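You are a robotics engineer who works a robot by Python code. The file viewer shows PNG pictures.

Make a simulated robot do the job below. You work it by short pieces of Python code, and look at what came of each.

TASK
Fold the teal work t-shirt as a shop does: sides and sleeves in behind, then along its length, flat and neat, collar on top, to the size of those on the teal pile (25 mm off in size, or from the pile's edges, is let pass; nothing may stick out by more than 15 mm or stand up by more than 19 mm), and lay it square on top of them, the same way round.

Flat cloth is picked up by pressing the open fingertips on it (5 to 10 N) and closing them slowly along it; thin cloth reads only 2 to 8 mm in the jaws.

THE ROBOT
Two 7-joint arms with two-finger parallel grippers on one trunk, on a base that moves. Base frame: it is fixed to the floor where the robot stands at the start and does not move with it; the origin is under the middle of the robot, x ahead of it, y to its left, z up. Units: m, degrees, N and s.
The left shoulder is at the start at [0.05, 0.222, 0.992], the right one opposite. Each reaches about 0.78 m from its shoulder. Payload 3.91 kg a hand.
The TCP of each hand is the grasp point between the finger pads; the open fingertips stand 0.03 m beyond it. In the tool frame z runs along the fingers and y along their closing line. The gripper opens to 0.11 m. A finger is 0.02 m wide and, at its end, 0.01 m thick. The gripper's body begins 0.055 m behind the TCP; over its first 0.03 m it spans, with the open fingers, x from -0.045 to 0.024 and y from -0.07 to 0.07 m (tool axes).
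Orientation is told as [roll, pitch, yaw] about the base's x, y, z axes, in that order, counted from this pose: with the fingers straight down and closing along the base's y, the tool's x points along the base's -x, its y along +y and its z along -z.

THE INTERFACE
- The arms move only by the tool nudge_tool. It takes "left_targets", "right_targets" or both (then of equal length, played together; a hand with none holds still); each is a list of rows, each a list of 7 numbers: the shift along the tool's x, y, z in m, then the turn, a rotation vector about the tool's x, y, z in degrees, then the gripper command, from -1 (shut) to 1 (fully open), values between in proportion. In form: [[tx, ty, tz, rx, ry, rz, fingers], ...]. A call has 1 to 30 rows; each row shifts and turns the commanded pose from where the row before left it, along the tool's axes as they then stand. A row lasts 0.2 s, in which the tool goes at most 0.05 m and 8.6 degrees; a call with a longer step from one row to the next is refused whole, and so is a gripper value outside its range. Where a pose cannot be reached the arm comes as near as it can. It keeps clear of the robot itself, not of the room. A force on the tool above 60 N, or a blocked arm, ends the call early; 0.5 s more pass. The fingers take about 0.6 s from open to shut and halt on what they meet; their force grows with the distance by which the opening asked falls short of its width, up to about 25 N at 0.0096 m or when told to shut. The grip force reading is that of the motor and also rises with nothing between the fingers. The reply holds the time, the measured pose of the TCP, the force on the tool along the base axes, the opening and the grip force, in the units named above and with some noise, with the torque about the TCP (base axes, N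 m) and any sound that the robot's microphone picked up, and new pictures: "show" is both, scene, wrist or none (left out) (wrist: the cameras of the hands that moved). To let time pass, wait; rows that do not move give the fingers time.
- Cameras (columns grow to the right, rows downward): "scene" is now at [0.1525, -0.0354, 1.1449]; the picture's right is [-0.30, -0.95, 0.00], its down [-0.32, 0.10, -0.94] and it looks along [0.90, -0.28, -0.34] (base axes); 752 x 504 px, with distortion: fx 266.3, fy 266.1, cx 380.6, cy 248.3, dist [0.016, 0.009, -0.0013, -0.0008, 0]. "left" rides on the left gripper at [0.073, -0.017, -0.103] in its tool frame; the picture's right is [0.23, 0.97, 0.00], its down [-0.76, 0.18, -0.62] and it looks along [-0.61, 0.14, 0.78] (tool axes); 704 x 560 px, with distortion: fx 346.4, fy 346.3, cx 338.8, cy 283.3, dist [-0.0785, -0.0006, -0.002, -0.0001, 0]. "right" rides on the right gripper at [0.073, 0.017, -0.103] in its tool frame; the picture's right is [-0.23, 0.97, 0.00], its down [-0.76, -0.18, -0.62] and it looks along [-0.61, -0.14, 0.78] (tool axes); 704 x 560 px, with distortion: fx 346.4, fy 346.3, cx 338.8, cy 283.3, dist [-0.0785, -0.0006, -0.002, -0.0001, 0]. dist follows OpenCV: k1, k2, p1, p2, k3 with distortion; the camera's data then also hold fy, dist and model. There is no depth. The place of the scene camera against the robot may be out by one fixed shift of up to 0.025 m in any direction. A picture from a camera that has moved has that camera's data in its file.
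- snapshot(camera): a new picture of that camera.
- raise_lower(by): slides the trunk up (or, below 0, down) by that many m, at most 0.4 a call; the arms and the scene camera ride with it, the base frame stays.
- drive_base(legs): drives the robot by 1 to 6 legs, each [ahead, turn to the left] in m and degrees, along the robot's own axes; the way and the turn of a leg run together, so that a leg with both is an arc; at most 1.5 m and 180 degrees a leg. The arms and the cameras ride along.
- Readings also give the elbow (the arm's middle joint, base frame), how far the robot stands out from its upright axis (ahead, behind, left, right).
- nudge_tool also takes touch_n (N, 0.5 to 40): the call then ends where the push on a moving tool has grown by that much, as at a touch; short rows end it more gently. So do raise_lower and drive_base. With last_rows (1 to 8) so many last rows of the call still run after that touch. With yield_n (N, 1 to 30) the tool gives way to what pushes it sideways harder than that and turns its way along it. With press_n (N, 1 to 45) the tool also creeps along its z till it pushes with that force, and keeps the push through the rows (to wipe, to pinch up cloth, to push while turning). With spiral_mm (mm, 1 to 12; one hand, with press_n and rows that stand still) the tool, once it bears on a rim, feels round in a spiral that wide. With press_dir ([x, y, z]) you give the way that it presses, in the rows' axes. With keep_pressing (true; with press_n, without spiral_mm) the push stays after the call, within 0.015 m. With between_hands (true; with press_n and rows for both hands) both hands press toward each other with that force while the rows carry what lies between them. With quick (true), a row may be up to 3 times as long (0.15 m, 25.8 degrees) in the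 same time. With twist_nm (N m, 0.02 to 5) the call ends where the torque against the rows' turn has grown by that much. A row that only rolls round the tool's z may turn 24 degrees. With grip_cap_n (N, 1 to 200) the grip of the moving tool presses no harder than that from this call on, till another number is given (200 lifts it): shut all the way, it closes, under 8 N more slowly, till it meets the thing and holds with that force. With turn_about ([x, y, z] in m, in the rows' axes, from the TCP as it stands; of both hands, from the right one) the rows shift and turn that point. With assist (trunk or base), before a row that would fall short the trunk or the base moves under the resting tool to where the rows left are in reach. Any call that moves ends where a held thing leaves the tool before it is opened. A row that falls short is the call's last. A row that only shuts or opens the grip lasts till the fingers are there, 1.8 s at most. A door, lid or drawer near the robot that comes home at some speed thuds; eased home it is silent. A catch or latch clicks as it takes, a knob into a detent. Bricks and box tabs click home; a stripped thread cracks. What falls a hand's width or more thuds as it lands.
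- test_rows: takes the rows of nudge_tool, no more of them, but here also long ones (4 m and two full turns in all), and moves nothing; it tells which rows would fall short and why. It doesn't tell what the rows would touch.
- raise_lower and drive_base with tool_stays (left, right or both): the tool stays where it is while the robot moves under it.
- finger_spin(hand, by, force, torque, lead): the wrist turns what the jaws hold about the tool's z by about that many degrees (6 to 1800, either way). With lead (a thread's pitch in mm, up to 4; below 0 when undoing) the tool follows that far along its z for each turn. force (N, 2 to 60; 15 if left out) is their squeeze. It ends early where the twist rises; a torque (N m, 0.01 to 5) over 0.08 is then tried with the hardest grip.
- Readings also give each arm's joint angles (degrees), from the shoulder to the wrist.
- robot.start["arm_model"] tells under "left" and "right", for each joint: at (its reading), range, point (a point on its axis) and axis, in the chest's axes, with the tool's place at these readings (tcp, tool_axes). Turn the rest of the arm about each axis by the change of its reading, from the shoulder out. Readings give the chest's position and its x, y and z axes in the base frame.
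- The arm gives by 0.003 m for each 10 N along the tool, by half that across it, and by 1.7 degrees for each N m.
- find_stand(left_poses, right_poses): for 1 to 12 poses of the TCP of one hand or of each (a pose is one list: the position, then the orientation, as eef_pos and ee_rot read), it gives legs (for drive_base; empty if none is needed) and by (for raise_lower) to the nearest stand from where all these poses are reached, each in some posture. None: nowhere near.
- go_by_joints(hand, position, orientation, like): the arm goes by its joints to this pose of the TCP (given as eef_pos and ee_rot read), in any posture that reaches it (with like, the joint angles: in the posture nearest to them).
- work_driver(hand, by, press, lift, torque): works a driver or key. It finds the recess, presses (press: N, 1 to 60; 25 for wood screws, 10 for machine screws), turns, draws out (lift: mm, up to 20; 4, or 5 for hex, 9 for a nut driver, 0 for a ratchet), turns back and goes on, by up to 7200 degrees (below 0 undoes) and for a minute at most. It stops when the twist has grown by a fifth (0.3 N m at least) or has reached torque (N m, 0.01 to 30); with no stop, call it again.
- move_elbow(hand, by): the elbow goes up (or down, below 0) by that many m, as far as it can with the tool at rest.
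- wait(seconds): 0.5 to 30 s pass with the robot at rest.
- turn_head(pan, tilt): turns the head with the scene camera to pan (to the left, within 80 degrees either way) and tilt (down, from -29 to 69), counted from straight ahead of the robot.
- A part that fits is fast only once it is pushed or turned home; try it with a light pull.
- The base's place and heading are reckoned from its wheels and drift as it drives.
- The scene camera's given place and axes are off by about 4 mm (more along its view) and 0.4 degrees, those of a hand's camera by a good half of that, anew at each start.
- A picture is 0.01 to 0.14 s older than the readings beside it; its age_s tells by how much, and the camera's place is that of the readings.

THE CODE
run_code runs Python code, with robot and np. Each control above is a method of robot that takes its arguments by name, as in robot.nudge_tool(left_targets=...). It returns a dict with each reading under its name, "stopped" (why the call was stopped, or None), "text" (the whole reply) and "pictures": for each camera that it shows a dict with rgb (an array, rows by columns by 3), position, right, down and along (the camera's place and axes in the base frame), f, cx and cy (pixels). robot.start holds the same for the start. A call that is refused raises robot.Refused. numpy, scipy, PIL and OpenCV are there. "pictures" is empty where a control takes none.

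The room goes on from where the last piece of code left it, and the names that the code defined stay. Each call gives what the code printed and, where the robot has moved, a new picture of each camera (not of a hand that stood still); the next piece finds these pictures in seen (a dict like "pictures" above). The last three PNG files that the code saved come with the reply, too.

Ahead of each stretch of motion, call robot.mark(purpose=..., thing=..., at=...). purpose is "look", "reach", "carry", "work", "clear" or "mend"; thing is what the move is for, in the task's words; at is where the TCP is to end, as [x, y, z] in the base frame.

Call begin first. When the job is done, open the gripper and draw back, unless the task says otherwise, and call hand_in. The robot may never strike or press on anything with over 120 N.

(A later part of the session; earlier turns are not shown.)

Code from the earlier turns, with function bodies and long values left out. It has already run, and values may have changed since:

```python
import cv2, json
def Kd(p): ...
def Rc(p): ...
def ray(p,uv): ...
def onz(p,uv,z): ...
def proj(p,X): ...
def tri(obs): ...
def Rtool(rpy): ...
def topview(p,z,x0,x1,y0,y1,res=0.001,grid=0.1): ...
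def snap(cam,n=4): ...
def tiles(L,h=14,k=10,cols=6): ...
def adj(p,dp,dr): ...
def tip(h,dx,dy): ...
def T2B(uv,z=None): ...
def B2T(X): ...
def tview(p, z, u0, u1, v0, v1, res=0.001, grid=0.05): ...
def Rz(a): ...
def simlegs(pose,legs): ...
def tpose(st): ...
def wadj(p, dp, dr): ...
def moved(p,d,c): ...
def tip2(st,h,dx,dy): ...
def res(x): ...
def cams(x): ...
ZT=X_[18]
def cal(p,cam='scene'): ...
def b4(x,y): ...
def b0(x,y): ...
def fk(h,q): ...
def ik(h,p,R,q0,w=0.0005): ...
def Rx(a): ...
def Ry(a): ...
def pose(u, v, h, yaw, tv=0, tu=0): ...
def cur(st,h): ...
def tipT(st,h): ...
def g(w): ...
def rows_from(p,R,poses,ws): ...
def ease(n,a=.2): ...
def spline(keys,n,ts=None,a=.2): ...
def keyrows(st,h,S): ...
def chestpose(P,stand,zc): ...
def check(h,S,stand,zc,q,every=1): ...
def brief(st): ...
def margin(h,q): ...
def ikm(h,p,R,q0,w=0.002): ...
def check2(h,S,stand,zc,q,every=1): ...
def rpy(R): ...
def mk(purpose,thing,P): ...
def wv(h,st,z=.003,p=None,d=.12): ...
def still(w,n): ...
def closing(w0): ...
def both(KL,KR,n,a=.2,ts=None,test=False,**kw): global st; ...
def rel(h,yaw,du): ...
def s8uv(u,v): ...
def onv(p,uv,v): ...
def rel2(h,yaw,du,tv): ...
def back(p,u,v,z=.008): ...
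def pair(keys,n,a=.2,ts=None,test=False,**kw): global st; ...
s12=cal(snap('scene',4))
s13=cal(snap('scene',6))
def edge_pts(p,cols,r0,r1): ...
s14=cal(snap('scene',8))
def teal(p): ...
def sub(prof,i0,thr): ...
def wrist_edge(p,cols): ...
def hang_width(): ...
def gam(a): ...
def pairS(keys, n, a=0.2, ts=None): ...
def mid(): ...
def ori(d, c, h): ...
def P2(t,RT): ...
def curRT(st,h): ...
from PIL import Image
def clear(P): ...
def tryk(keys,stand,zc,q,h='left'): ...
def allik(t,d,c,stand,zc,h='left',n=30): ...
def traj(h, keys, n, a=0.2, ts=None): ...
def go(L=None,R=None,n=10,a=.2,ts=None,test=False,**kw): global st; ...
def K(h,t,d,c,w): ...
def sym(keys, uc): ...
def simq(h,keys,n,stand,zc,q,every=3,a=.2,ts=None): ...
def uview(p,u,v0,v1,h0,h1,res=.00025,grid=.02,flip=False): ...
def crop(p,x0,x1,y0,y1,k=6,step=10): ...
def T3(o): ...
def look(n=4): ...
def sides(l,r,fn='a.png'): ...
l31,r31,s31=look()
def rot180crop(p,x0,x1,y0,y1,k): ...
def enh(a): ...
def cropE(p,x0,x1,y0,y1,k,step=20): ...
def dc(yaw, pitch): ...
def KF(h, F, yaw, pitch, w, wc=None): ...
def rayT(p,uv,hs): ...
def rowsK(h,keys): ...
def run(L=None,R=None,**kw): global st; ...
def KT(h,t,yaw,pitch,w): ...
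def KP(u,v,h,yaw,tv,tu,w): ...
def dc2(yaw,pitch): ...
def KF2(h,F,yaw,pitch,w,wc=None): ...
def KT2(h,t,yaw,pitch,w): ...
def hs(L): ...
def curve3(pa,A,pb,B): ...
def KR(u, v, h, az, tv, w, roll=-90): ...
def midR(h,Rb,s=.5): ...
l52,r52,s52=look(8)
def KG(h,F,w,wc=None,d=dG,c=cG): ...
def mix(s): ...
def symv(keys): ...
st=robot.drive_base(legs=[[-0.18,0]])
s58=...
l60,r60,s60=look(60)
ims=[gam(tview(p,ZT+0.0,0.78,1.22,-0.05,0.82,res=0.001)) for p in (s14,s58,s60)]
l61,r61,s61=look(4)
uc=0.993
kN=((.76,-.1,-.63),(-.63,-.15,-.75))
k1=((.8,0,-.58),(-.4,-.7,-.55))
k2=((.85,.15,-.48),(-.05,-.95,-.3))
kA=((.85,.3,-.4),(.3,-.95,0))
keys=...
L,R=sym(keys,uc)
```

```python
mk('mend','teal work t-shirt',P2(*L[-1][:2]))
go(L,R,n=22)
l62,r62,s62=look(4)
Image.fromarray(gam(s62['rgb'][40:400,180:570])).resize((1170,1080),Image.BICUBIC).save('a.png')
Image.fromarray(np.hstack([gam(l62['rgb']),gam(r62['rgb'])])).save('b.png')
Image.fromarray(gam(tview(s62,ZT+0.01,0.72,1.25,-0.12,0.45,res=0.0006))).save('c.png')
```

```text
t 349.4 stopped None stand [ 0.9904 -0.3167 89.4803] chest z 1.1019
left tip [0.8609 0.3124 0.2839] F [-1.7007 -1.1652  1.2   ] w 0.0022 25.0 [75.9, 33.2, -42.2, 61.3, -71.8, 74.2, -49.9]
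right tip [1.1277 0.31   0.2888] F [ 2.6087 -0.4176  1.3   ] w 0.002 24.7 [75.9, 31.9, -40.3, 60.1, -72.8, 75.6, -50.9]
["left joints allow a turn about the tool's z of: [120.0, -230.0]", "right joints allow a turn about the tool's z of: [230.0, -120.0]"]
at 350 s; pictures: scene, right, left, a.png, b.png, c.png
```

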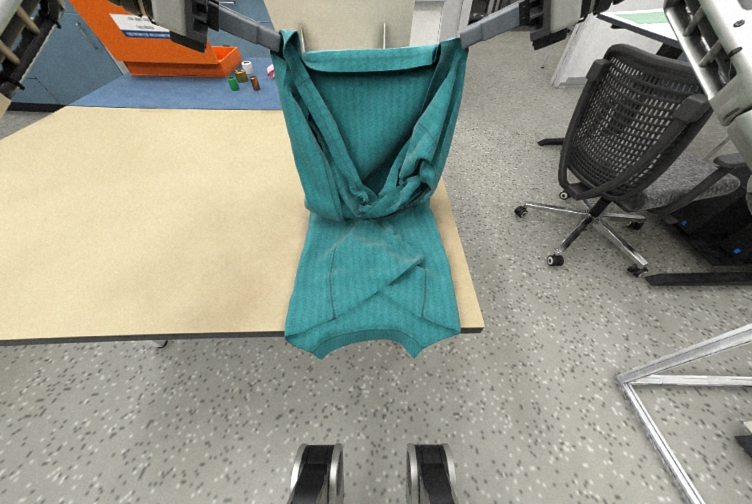

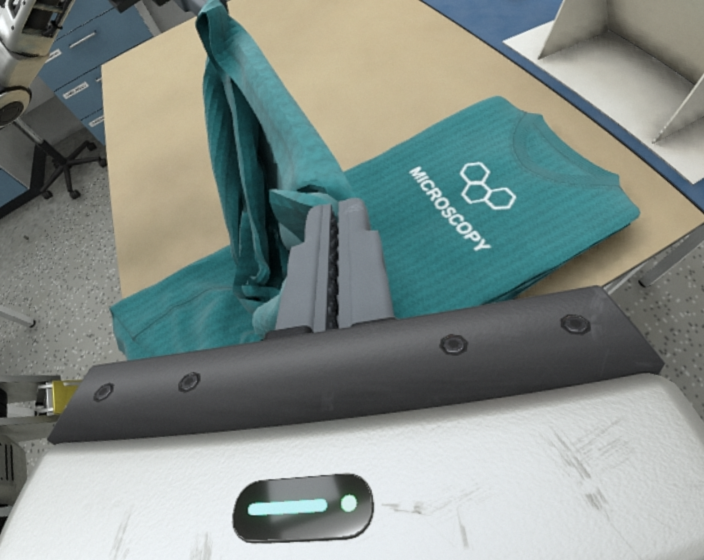

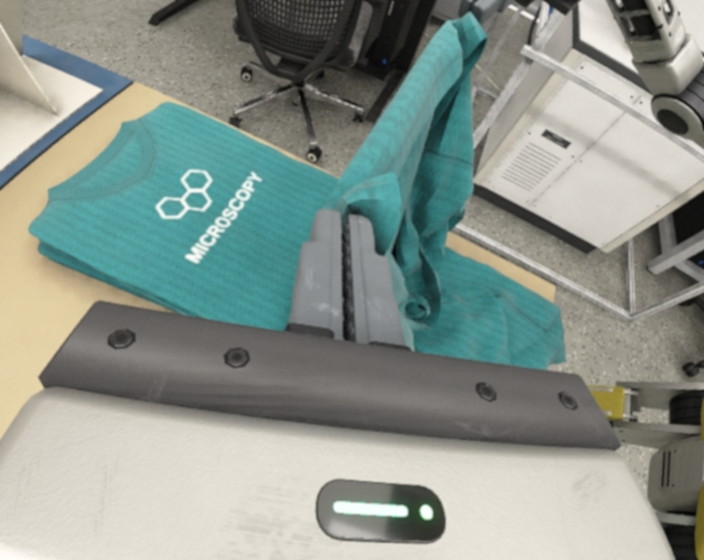

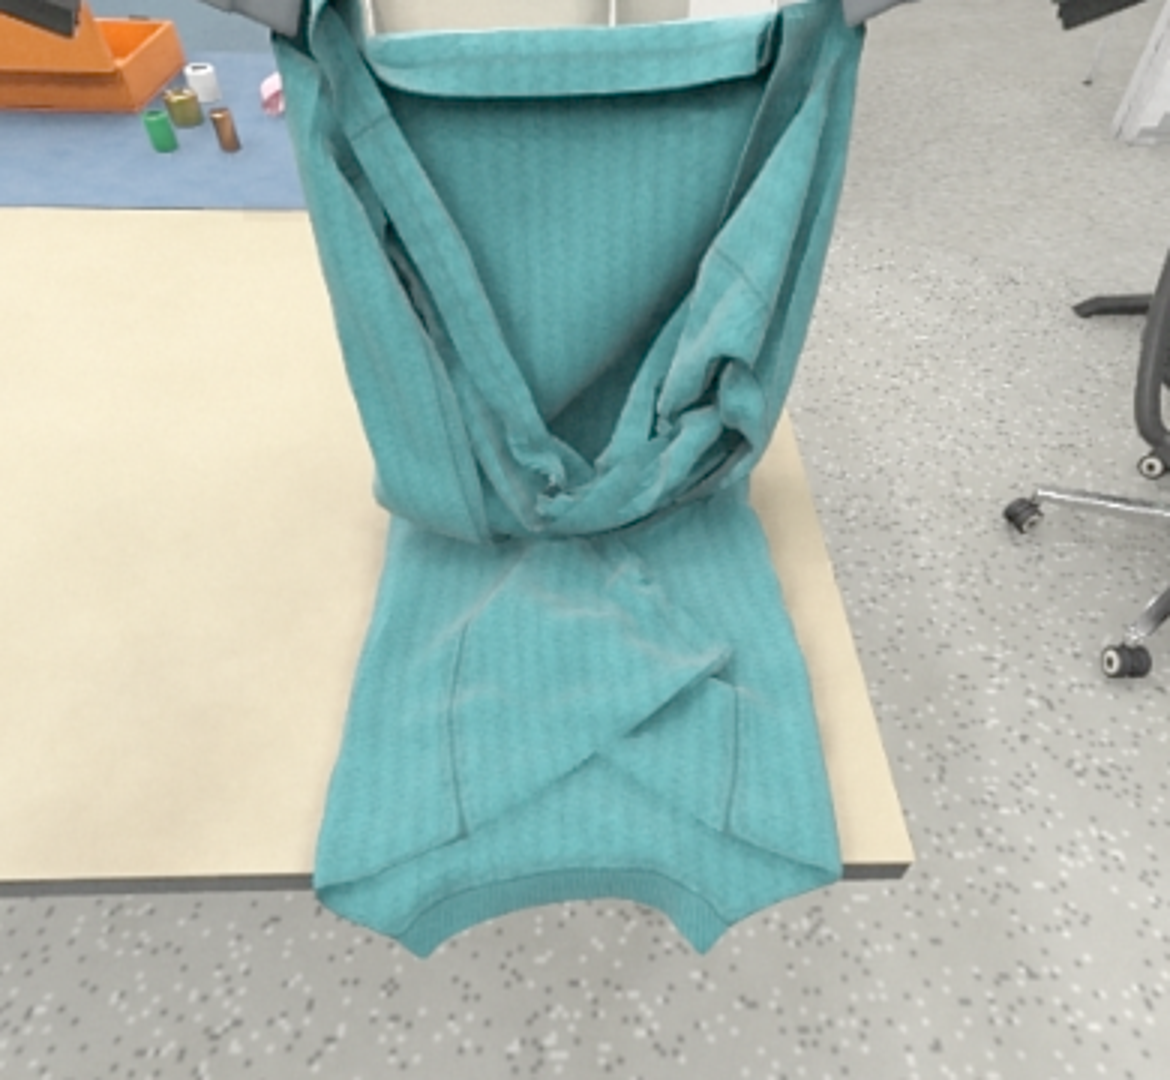

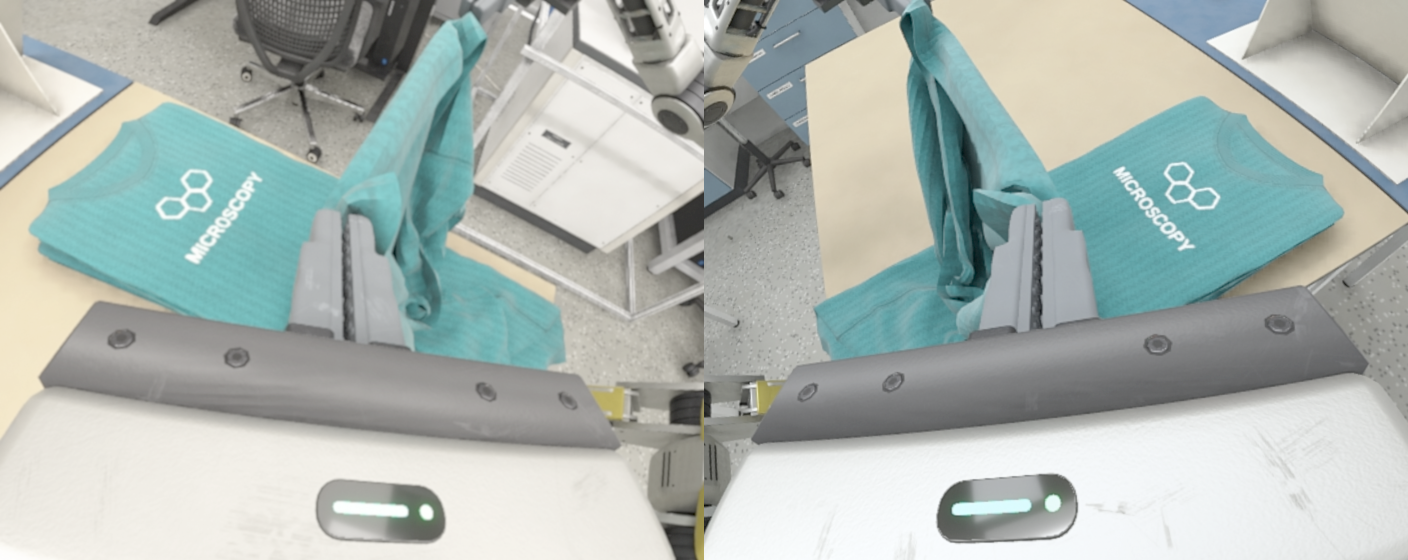

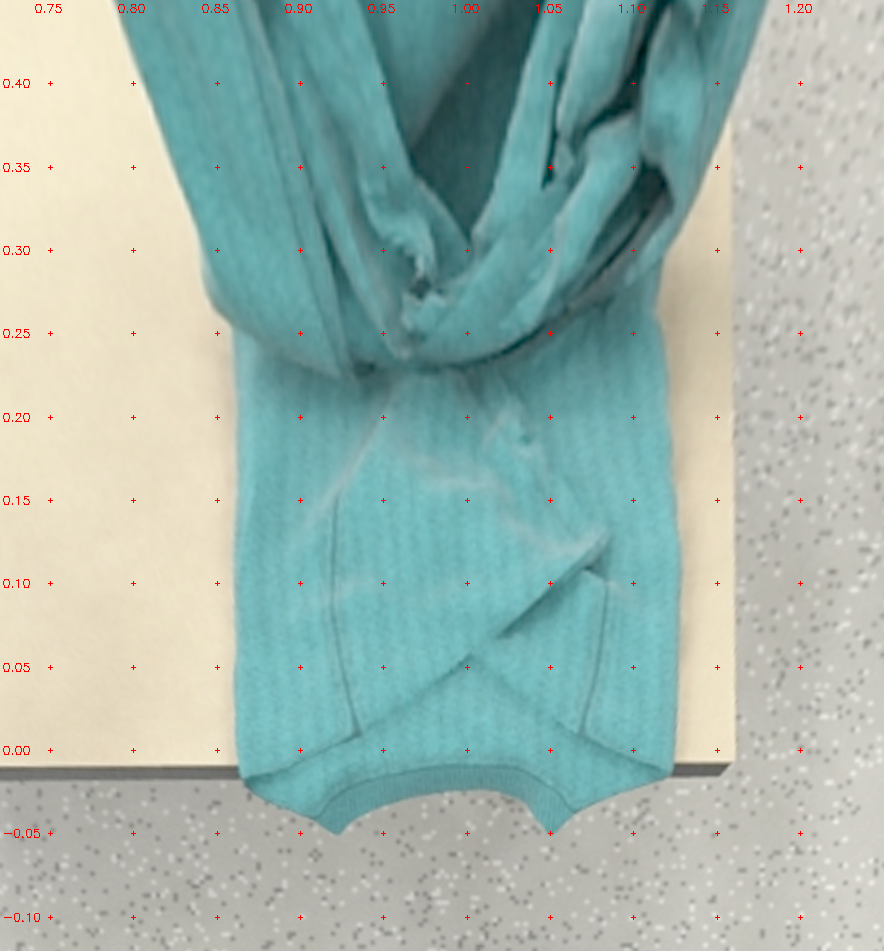

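```python
import re
nm=sorted([k for k in globals() if re.fullmatch(r's\d+',k) and isinstance(globals()[k],dict) and 'rgb' in globals()[k]],key=lambda x:int(x[1:]))
print(nm)
def sheet(nm,cols=4,sc=.6):
    ims=[]
    for k in nm:
        a=cv2.resize(gam(globals()[k]['rgb']),None,fx=sc,fy=sc,interpolation=cv2.INTER_AREA); cv2.putText(a,k,(5,20),0,.7,(255,0,0),2); ims.append(a)
    while len(ims)%cols: ims.append(np.zeros_like(ims[0]))
    return np.vstack([np.hstack(ims[i:i+cols]) for i in range(0,len(ims),cols)])
Image.fromarray(sheet(nm[:20])).save('a.png')
Image.fromarray(sheet(nm[20:40])).save('b.png')
Image.fromarray(sheet(nm[40:])).save('c.png')
```

```text
['s2', 's3', 's4', 's5', 's7', 's8', 's9', 's10', 's11', 's12', 's13', 's14', 's15', 's16', 's17', 's18', 's19', 's20', 's21', 's22', 's23', 's24', 's25', 's26', 's27', 's28', 's29', 's30', 's31', 's32', 's33', 's34', 's35', 's36', 's37', 's38', 's39', 's40', 's41', 's42', 's43', 's44', 's45', 's46', 's47', 's48', 's49', 's50', 's51', 's52', 's53', 's54', 's55', 's56', 's57', 's58', 's59', 's60', 's61', 's62']
at 350 s; pictures: a.png, b.png, c.png
```

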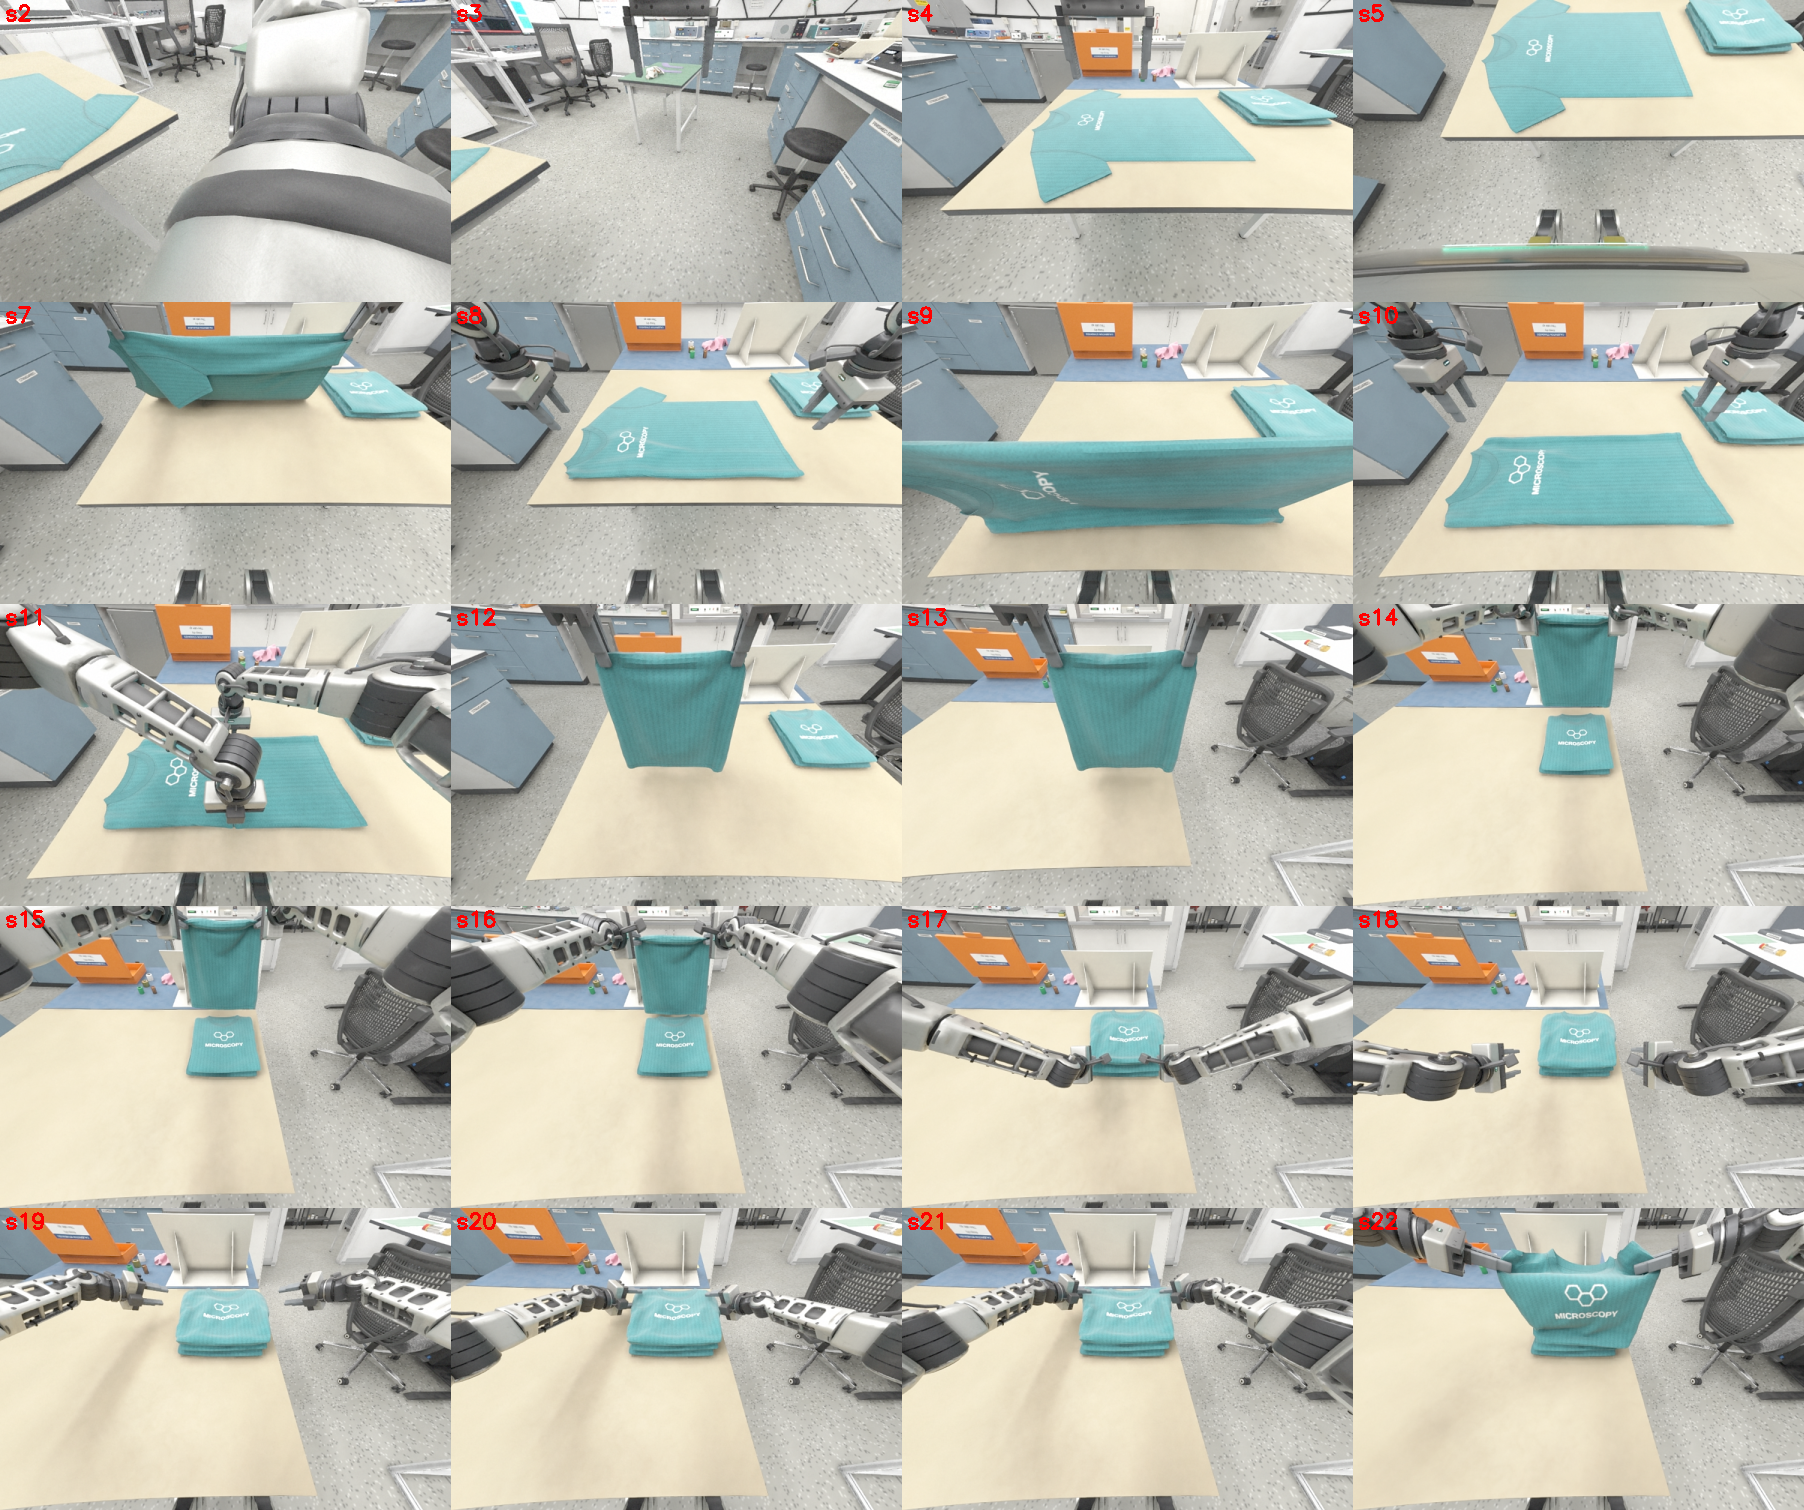

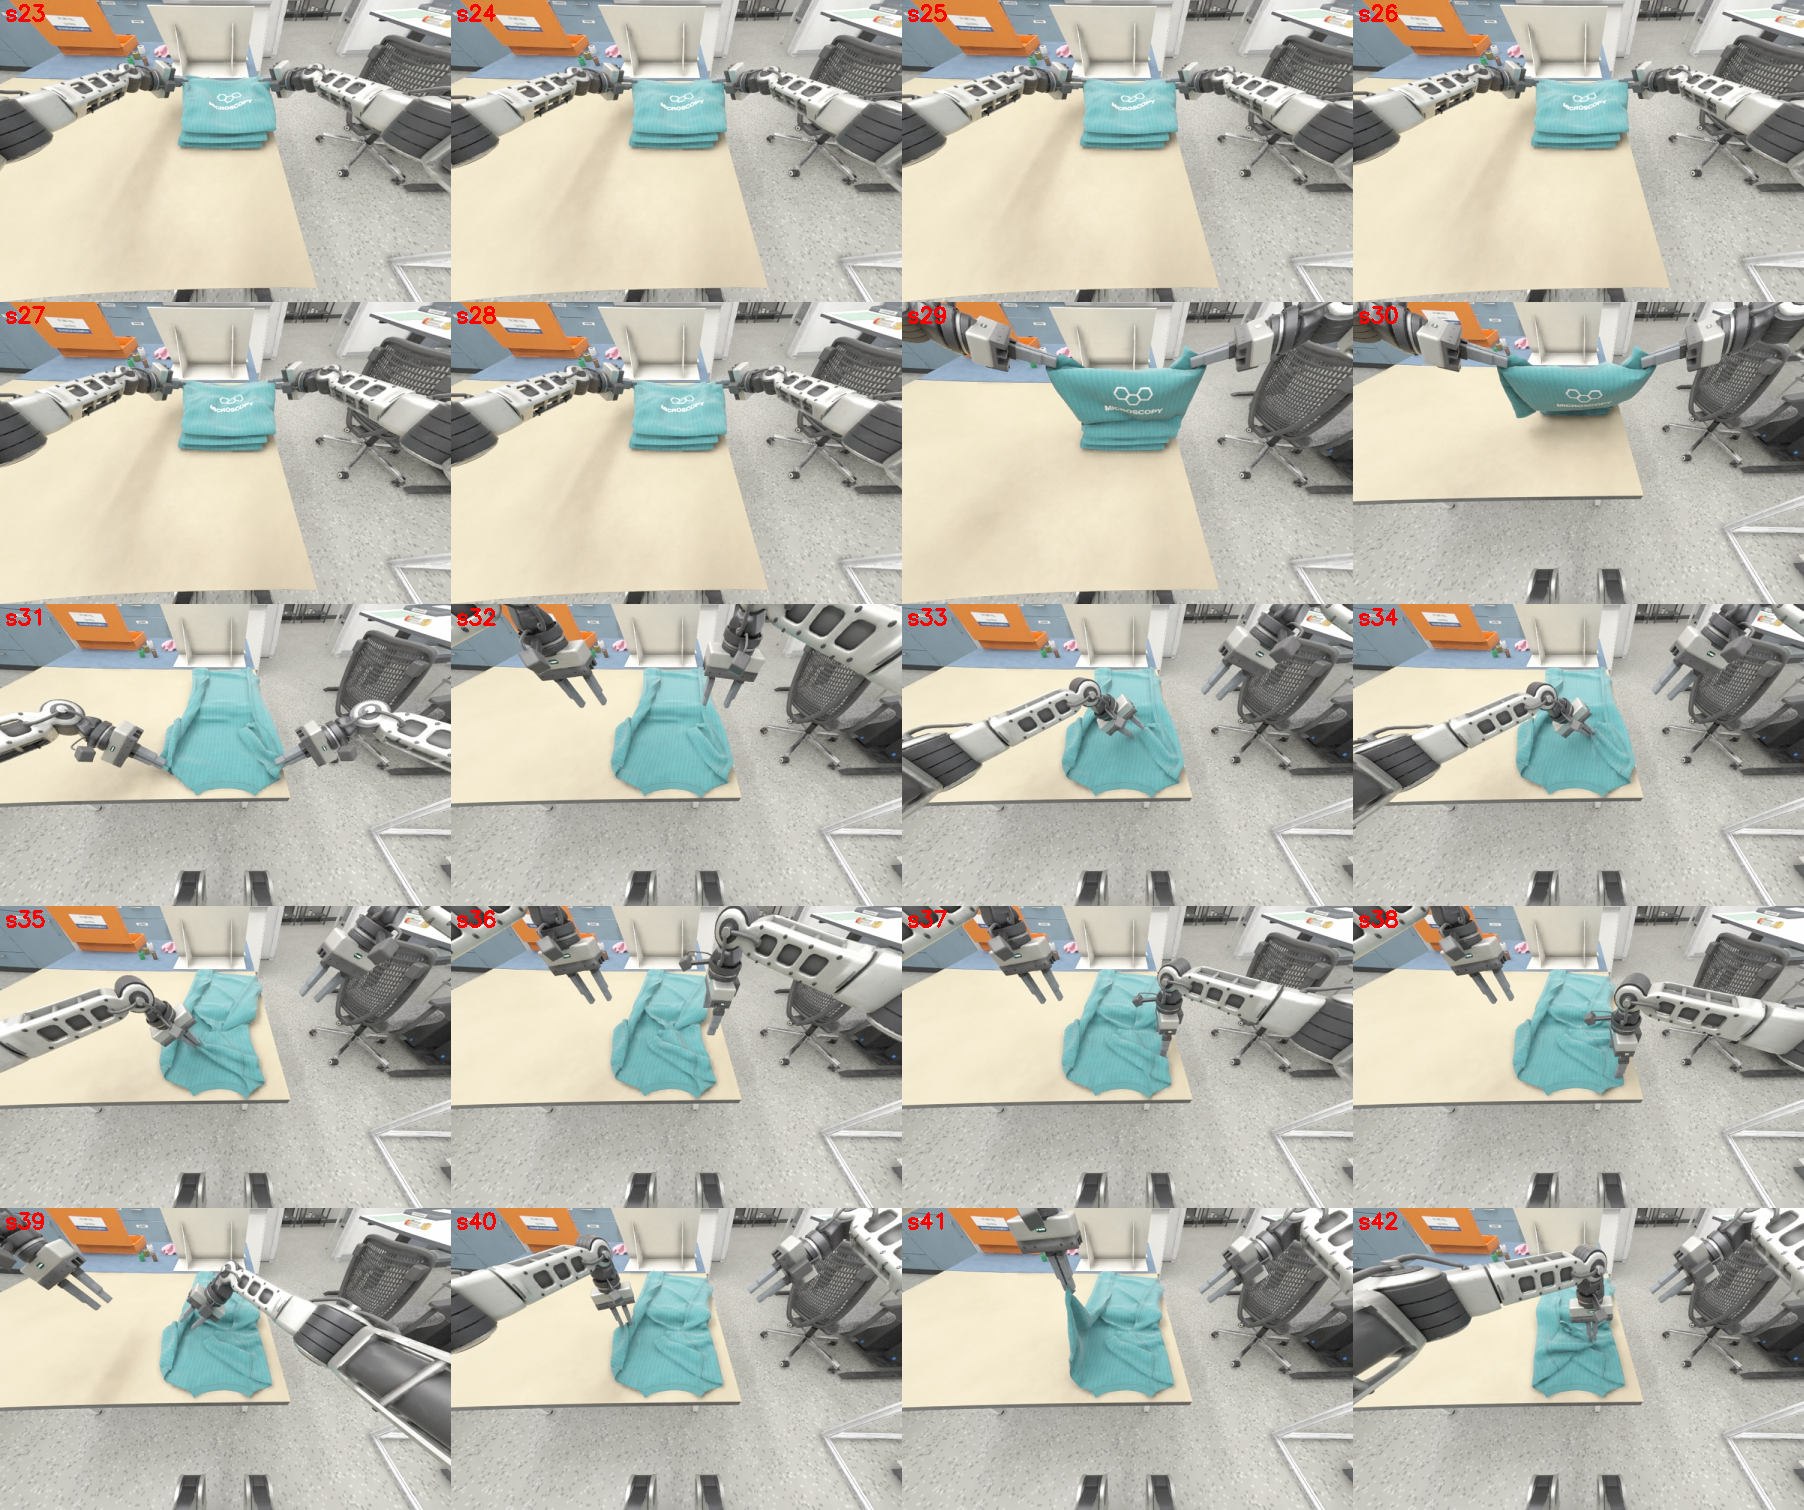

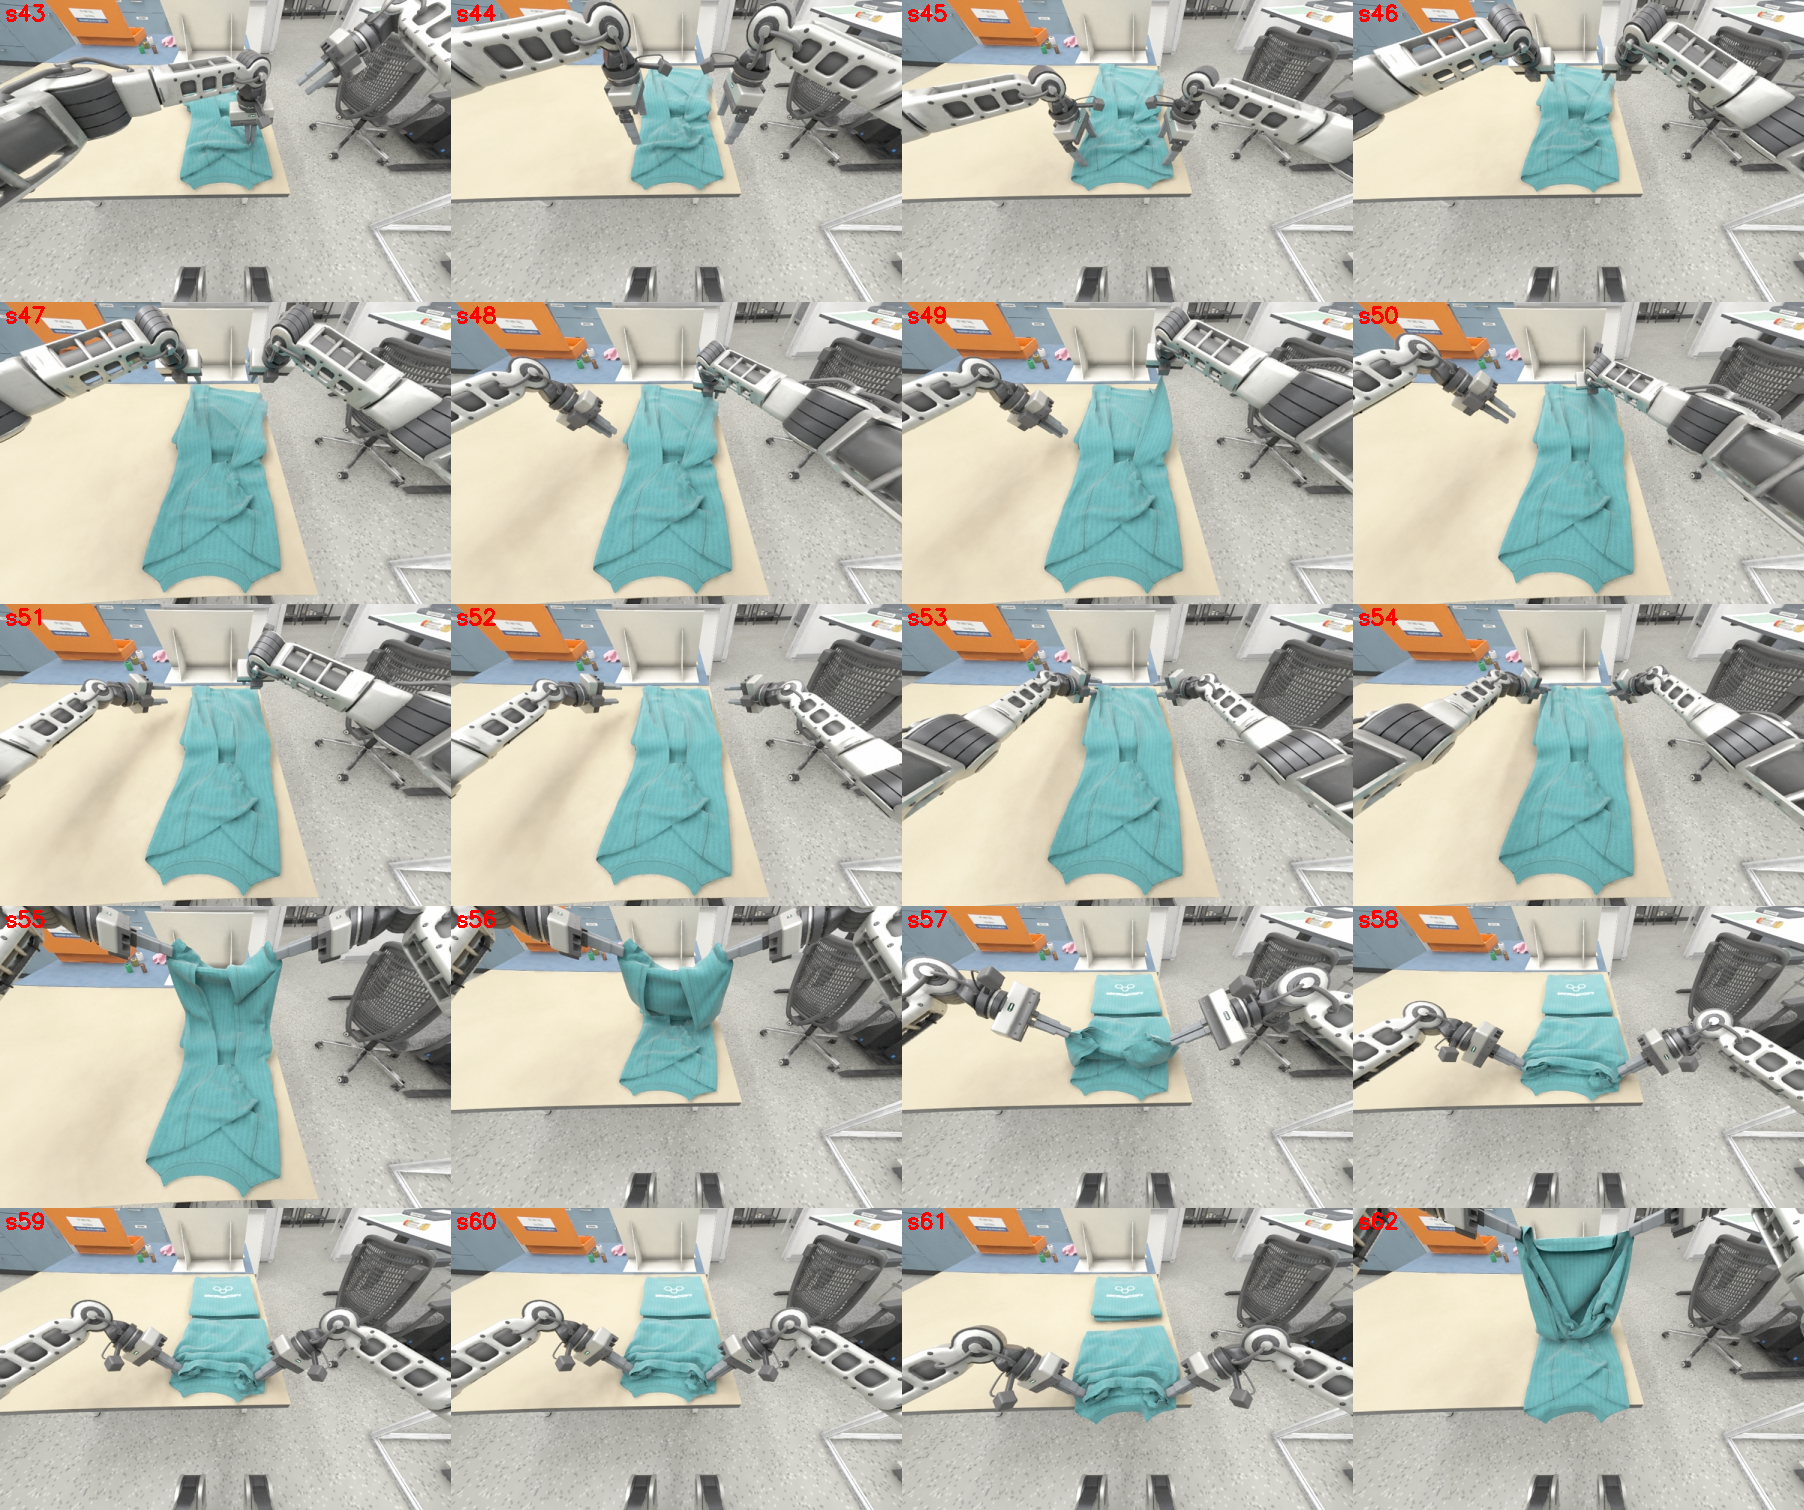

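```python
def sheet2(nm,cols=4,sc=.62):
    nm=[k for k in nm if k in globals() and isinstance(globals()[k],dict)]
    return sheet(nm,cols,sc)
Image.fromarray(sheet2(['l11','r11','l12','r12','l13','r13','l14','r14','l15','r15','l16','r16'])).save('a.png')
Image.fromarray(hs([cropE(s12,220,520,60,300,3,40),cropE(s13,230,530,60,300,3,40)])).save('b.png')
Image.fromarray(hs([cropE(s31,250,490,90,330,4,40),cropE(s52,230,490,120,380,3,40)])).save('c.png')
```

```text
at 350 s; pictures: a.png, b.png, c.png
```

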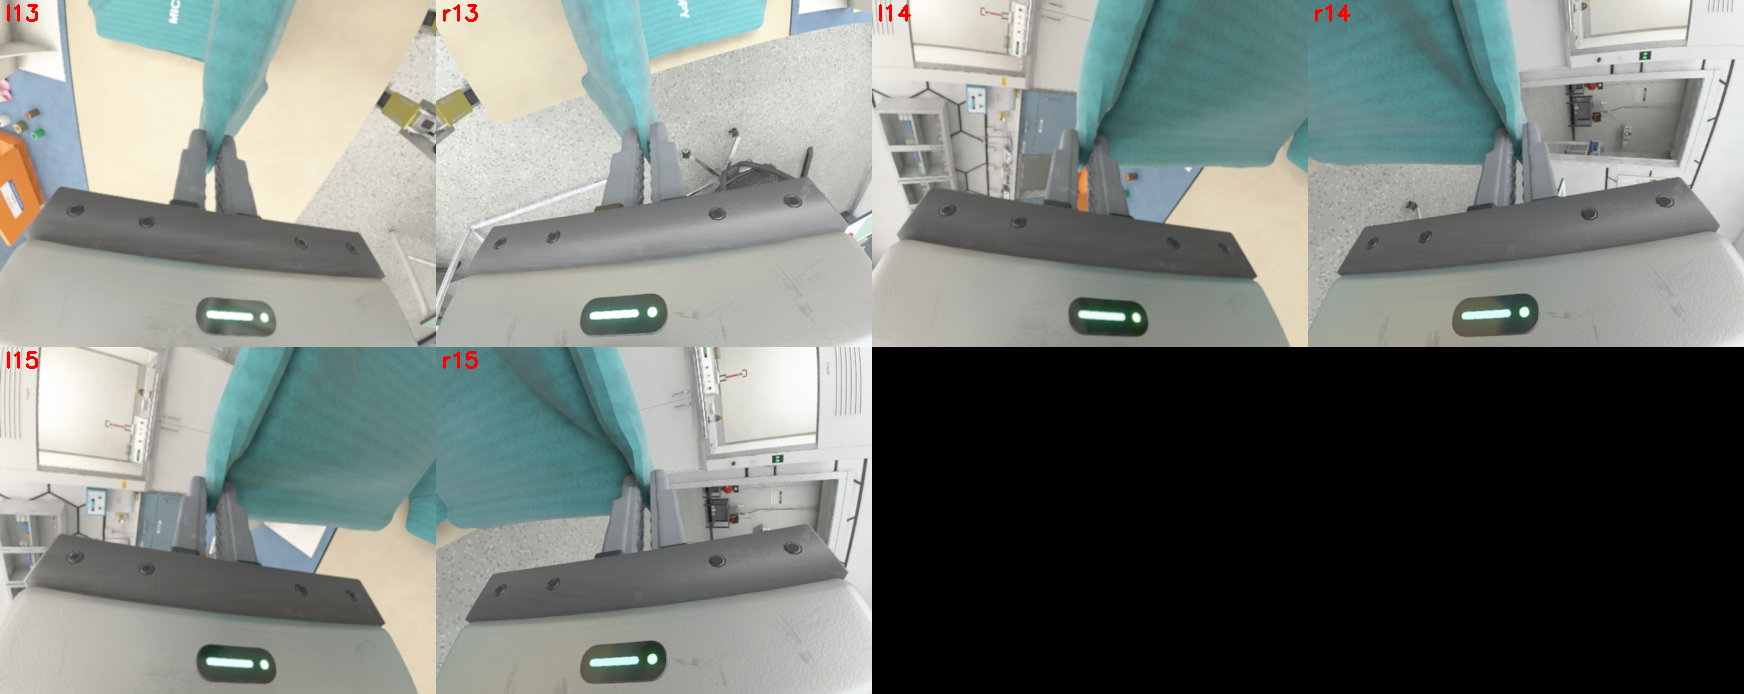

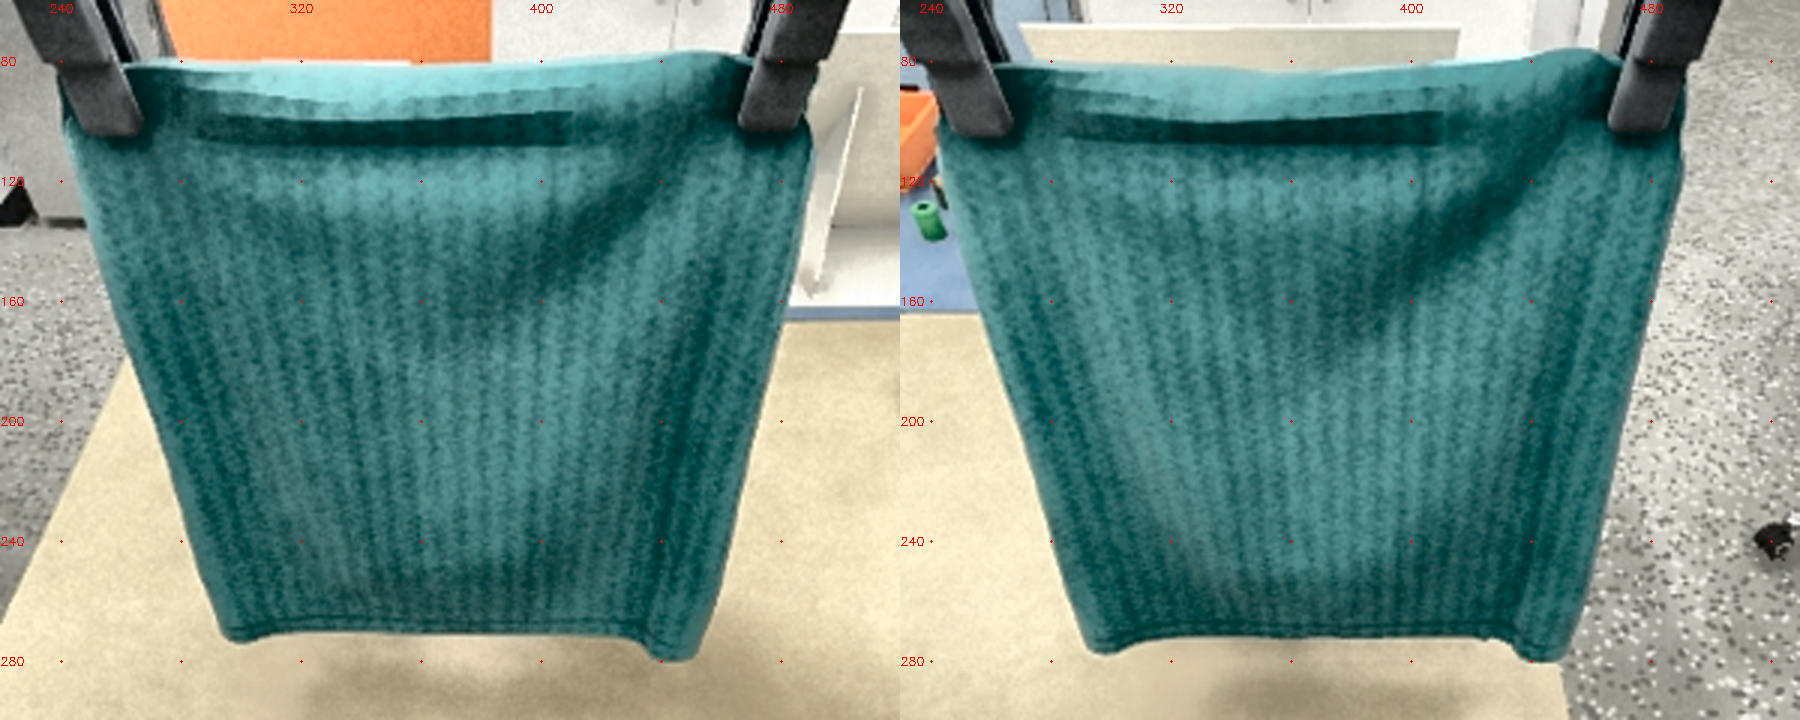

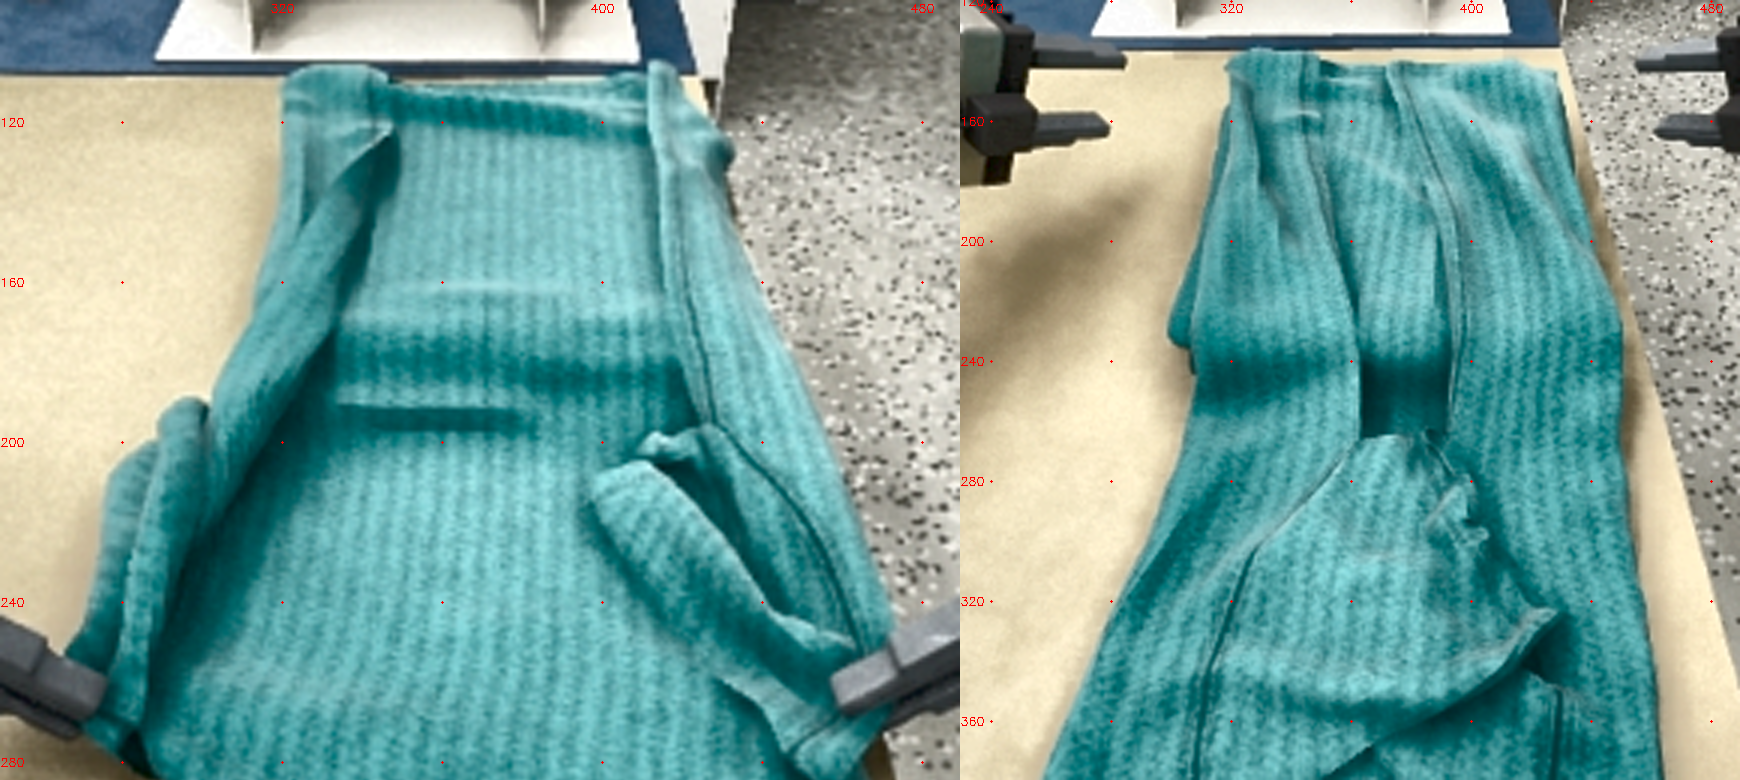

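```python
print(st['text'])
for nm_,uv in dict(w1=(520,218),w2=(555,266),w3=(639,277),w4=(564,200),w5=(645,218),frame=(620,381),frame2=(750,330),frame3=(690,503),foot=(538,145),foot2=(648,281),wl=(317,447),wr=(430,447)).items():
    print(nm_,uv,rayT(s62,uv,[-ZT,-ZT+.05,-ZT+.15]))
Image.fromarray(gam(tview(s62,0.0,0.3,3.0,-1.0,1.8,res=0.003,grid=.2))).save('a.png')
Image.fromarray(gam(s62['rgb'])).resize((1504,1008),Image.BICUBIC).save('b.png')
Image.fromarray(gam(s14['rgb'])).resize((1504,1008),Image.BICUBIC).save('c.png')
print(robot.start['arm_model']['left'])
```

```text
t: 349.4
left_eef_pos: [1.2529, -0.5075, 1.0952]
left_ee_rot: [-0.7, 65.3, 178.0]
left_force: [-2.0, -0.5, 1.2]
left_torque: [0.05, -0.28, 0.14]
left_width: 0.0022
left_gripper_force: 25.0
left_joint angles: [75.9, 33.2, -42.2, 61.3, -71.8, 74.2, -49.9]
left_elbow: [0.94, -0.726, 1.0541]
right_eef_pos: [1.5503, -0.6209, 1.0999]
right_ee_rot: [2.0, 65.8, -37.9]
right_force: [2.3, -1.3, 1.3]
right_torque: [-0.19, 0.05, 0.09]
right_width: 0.002
right_gripper_force: 24.7
right_joint angles: [75.9, 31.9, -40.3, 60.1, -72.8, 75.6, -50.9]
right_elbow: [1.635, -0.989, 1.054]
left joints allow a turn about the tool's z of: [120.0, -230.0]
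right joints allow a turn about the tool's z of: [230.0, -120.0]
trunk travel left (down, up): [-0.344, 0.139]
robot x, y, heading: [1.1824, -1.1429, 69.1]
stands out: [0.66, 0.29, 0.45, 0.44]
chest position: [1.1812, -1.1418, 1.1019]
chest axes: [[0.3586, 0.9335, 0.0], [-0.9335, 0.3586, -0.0001], [-0.0001, 0.0, 1.0]]
head pan, tilt: [-0.1, 50.0]
w1 (520, 218) [[ 1.9193  1.0771 -0.7988]
 [ 1.8807  1.0245 -0.7488]
 [ 1.8036  0.9194 -0.6488]]
w2 (555, 266) [[ 1.9761  0.6927 -0.7988]
 [ 1.9351  0.6563 -0.7488]
 [ 1.8532  0.5835 -0.6488]]
w3 (639, 277) [[ 2.3765  0.6166 -0.7988]
 [ 2.3188  0.5834 -0.7488]
 [ 2.2032  0.517  -0.6488]]
w4 (564, 200) [[ 2.2779  1.2492 -0.7988]
 [ 2.2243  1.1894 -0.7488]
 [ 2.117   1.0698 -0.6488]]
w5 (645, 218) [[ 2.6937  1.0615 -0.7988]
 [ 2.6226  1.0096 -0.7488]
 [ 2.4803  0.9058 -0.6488]]
frame (620, 381) [[ 1.9789  0.115  -0.7988]
 [ 1.9379  0.1029 -0.7488]
 [ 1.8557  0.0787 -0.6488]]
frame2 (750, 330) [[ 2.6564  0.3336 -0.7988]
 [ 2.5868  0.3123 -0.7488]
 [ 2.4477  0.2697 -0.6488]]
frame3 (690, 503) [[ 1.9711 -0.2233 -0.7988]
 [ 1.9303 -0.2212 -0.7488]
 [ 1.8489 -0.217  -0.6488]]
foot (538, 145) [[ 2.3848  1.9771 -0.7988]
 [ 2.3267  1.8867 -0.7488]
 [ 2.2104  1.7059 -0.6488]]
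foot2 (648, 281) [[ 2.4053  0.5915 -0.7988]
 [ 2.3463  0.5593 -0.7488]
 [ 2.2283  0.495  -0.6488]]
wl (317, 447) [[ 0.7798 -0.092  -0.7988]
 [ 0.7892 -0.0954 -0.7488]
 [ 0.8079 -0.1022 -0.6488]]
wr (430, 447) [[ 1.1819 -0.0979 -0.7988]
 [ 1.1743 -0.101  -0.7488]
 [ 1.1592 -0.1073 -0.6488]]
{'at': [134.44, 4.69, -114.75, 60.63, -42.64, 97.33, -130.93], 'range': [[-66.0, 170.0], [-23.0, 147.0], [-147.0, 147.0], [2.0, 144.0], [-164.0, 164.0], [-115.0, 115.0], [-172.0, 172.0]], 'point': [[0.05, 0.1578, 0.0], [0.05, 0.2222, 0.0], [0.1135, 0.2295, 0.0623], [0.2687, 0.2285, 0.2027], [0.3377, 0.1698, 0.229], [0.4651, 0.0232, 0.2539], [0.465, 0.0232, 0.1989]], 'axis': [[0.0, -1.0, 0.0], [-0.7002, 0.0, 0.7139], [-0.7116, -0.0818, -0.6979], [0.6114, 0.4173, -0.6723], [-0.6506, 0.7487, -0.1271], [0.7549, 0.6559, -0.0007], [0.0009, 0.0, 1.0]], 'slides': [False, False, False, False, False, False, False], 'tcp': [0.4649, 0.0232, 0.0639], 'tool_axes': [[-1.0, -0.001, 0.0009], [-0.001, 1.0, 0.0], [-0.0009, 0.0, -1.0]]}
at 350 s; pictures: a.png, b.png, c.png
```

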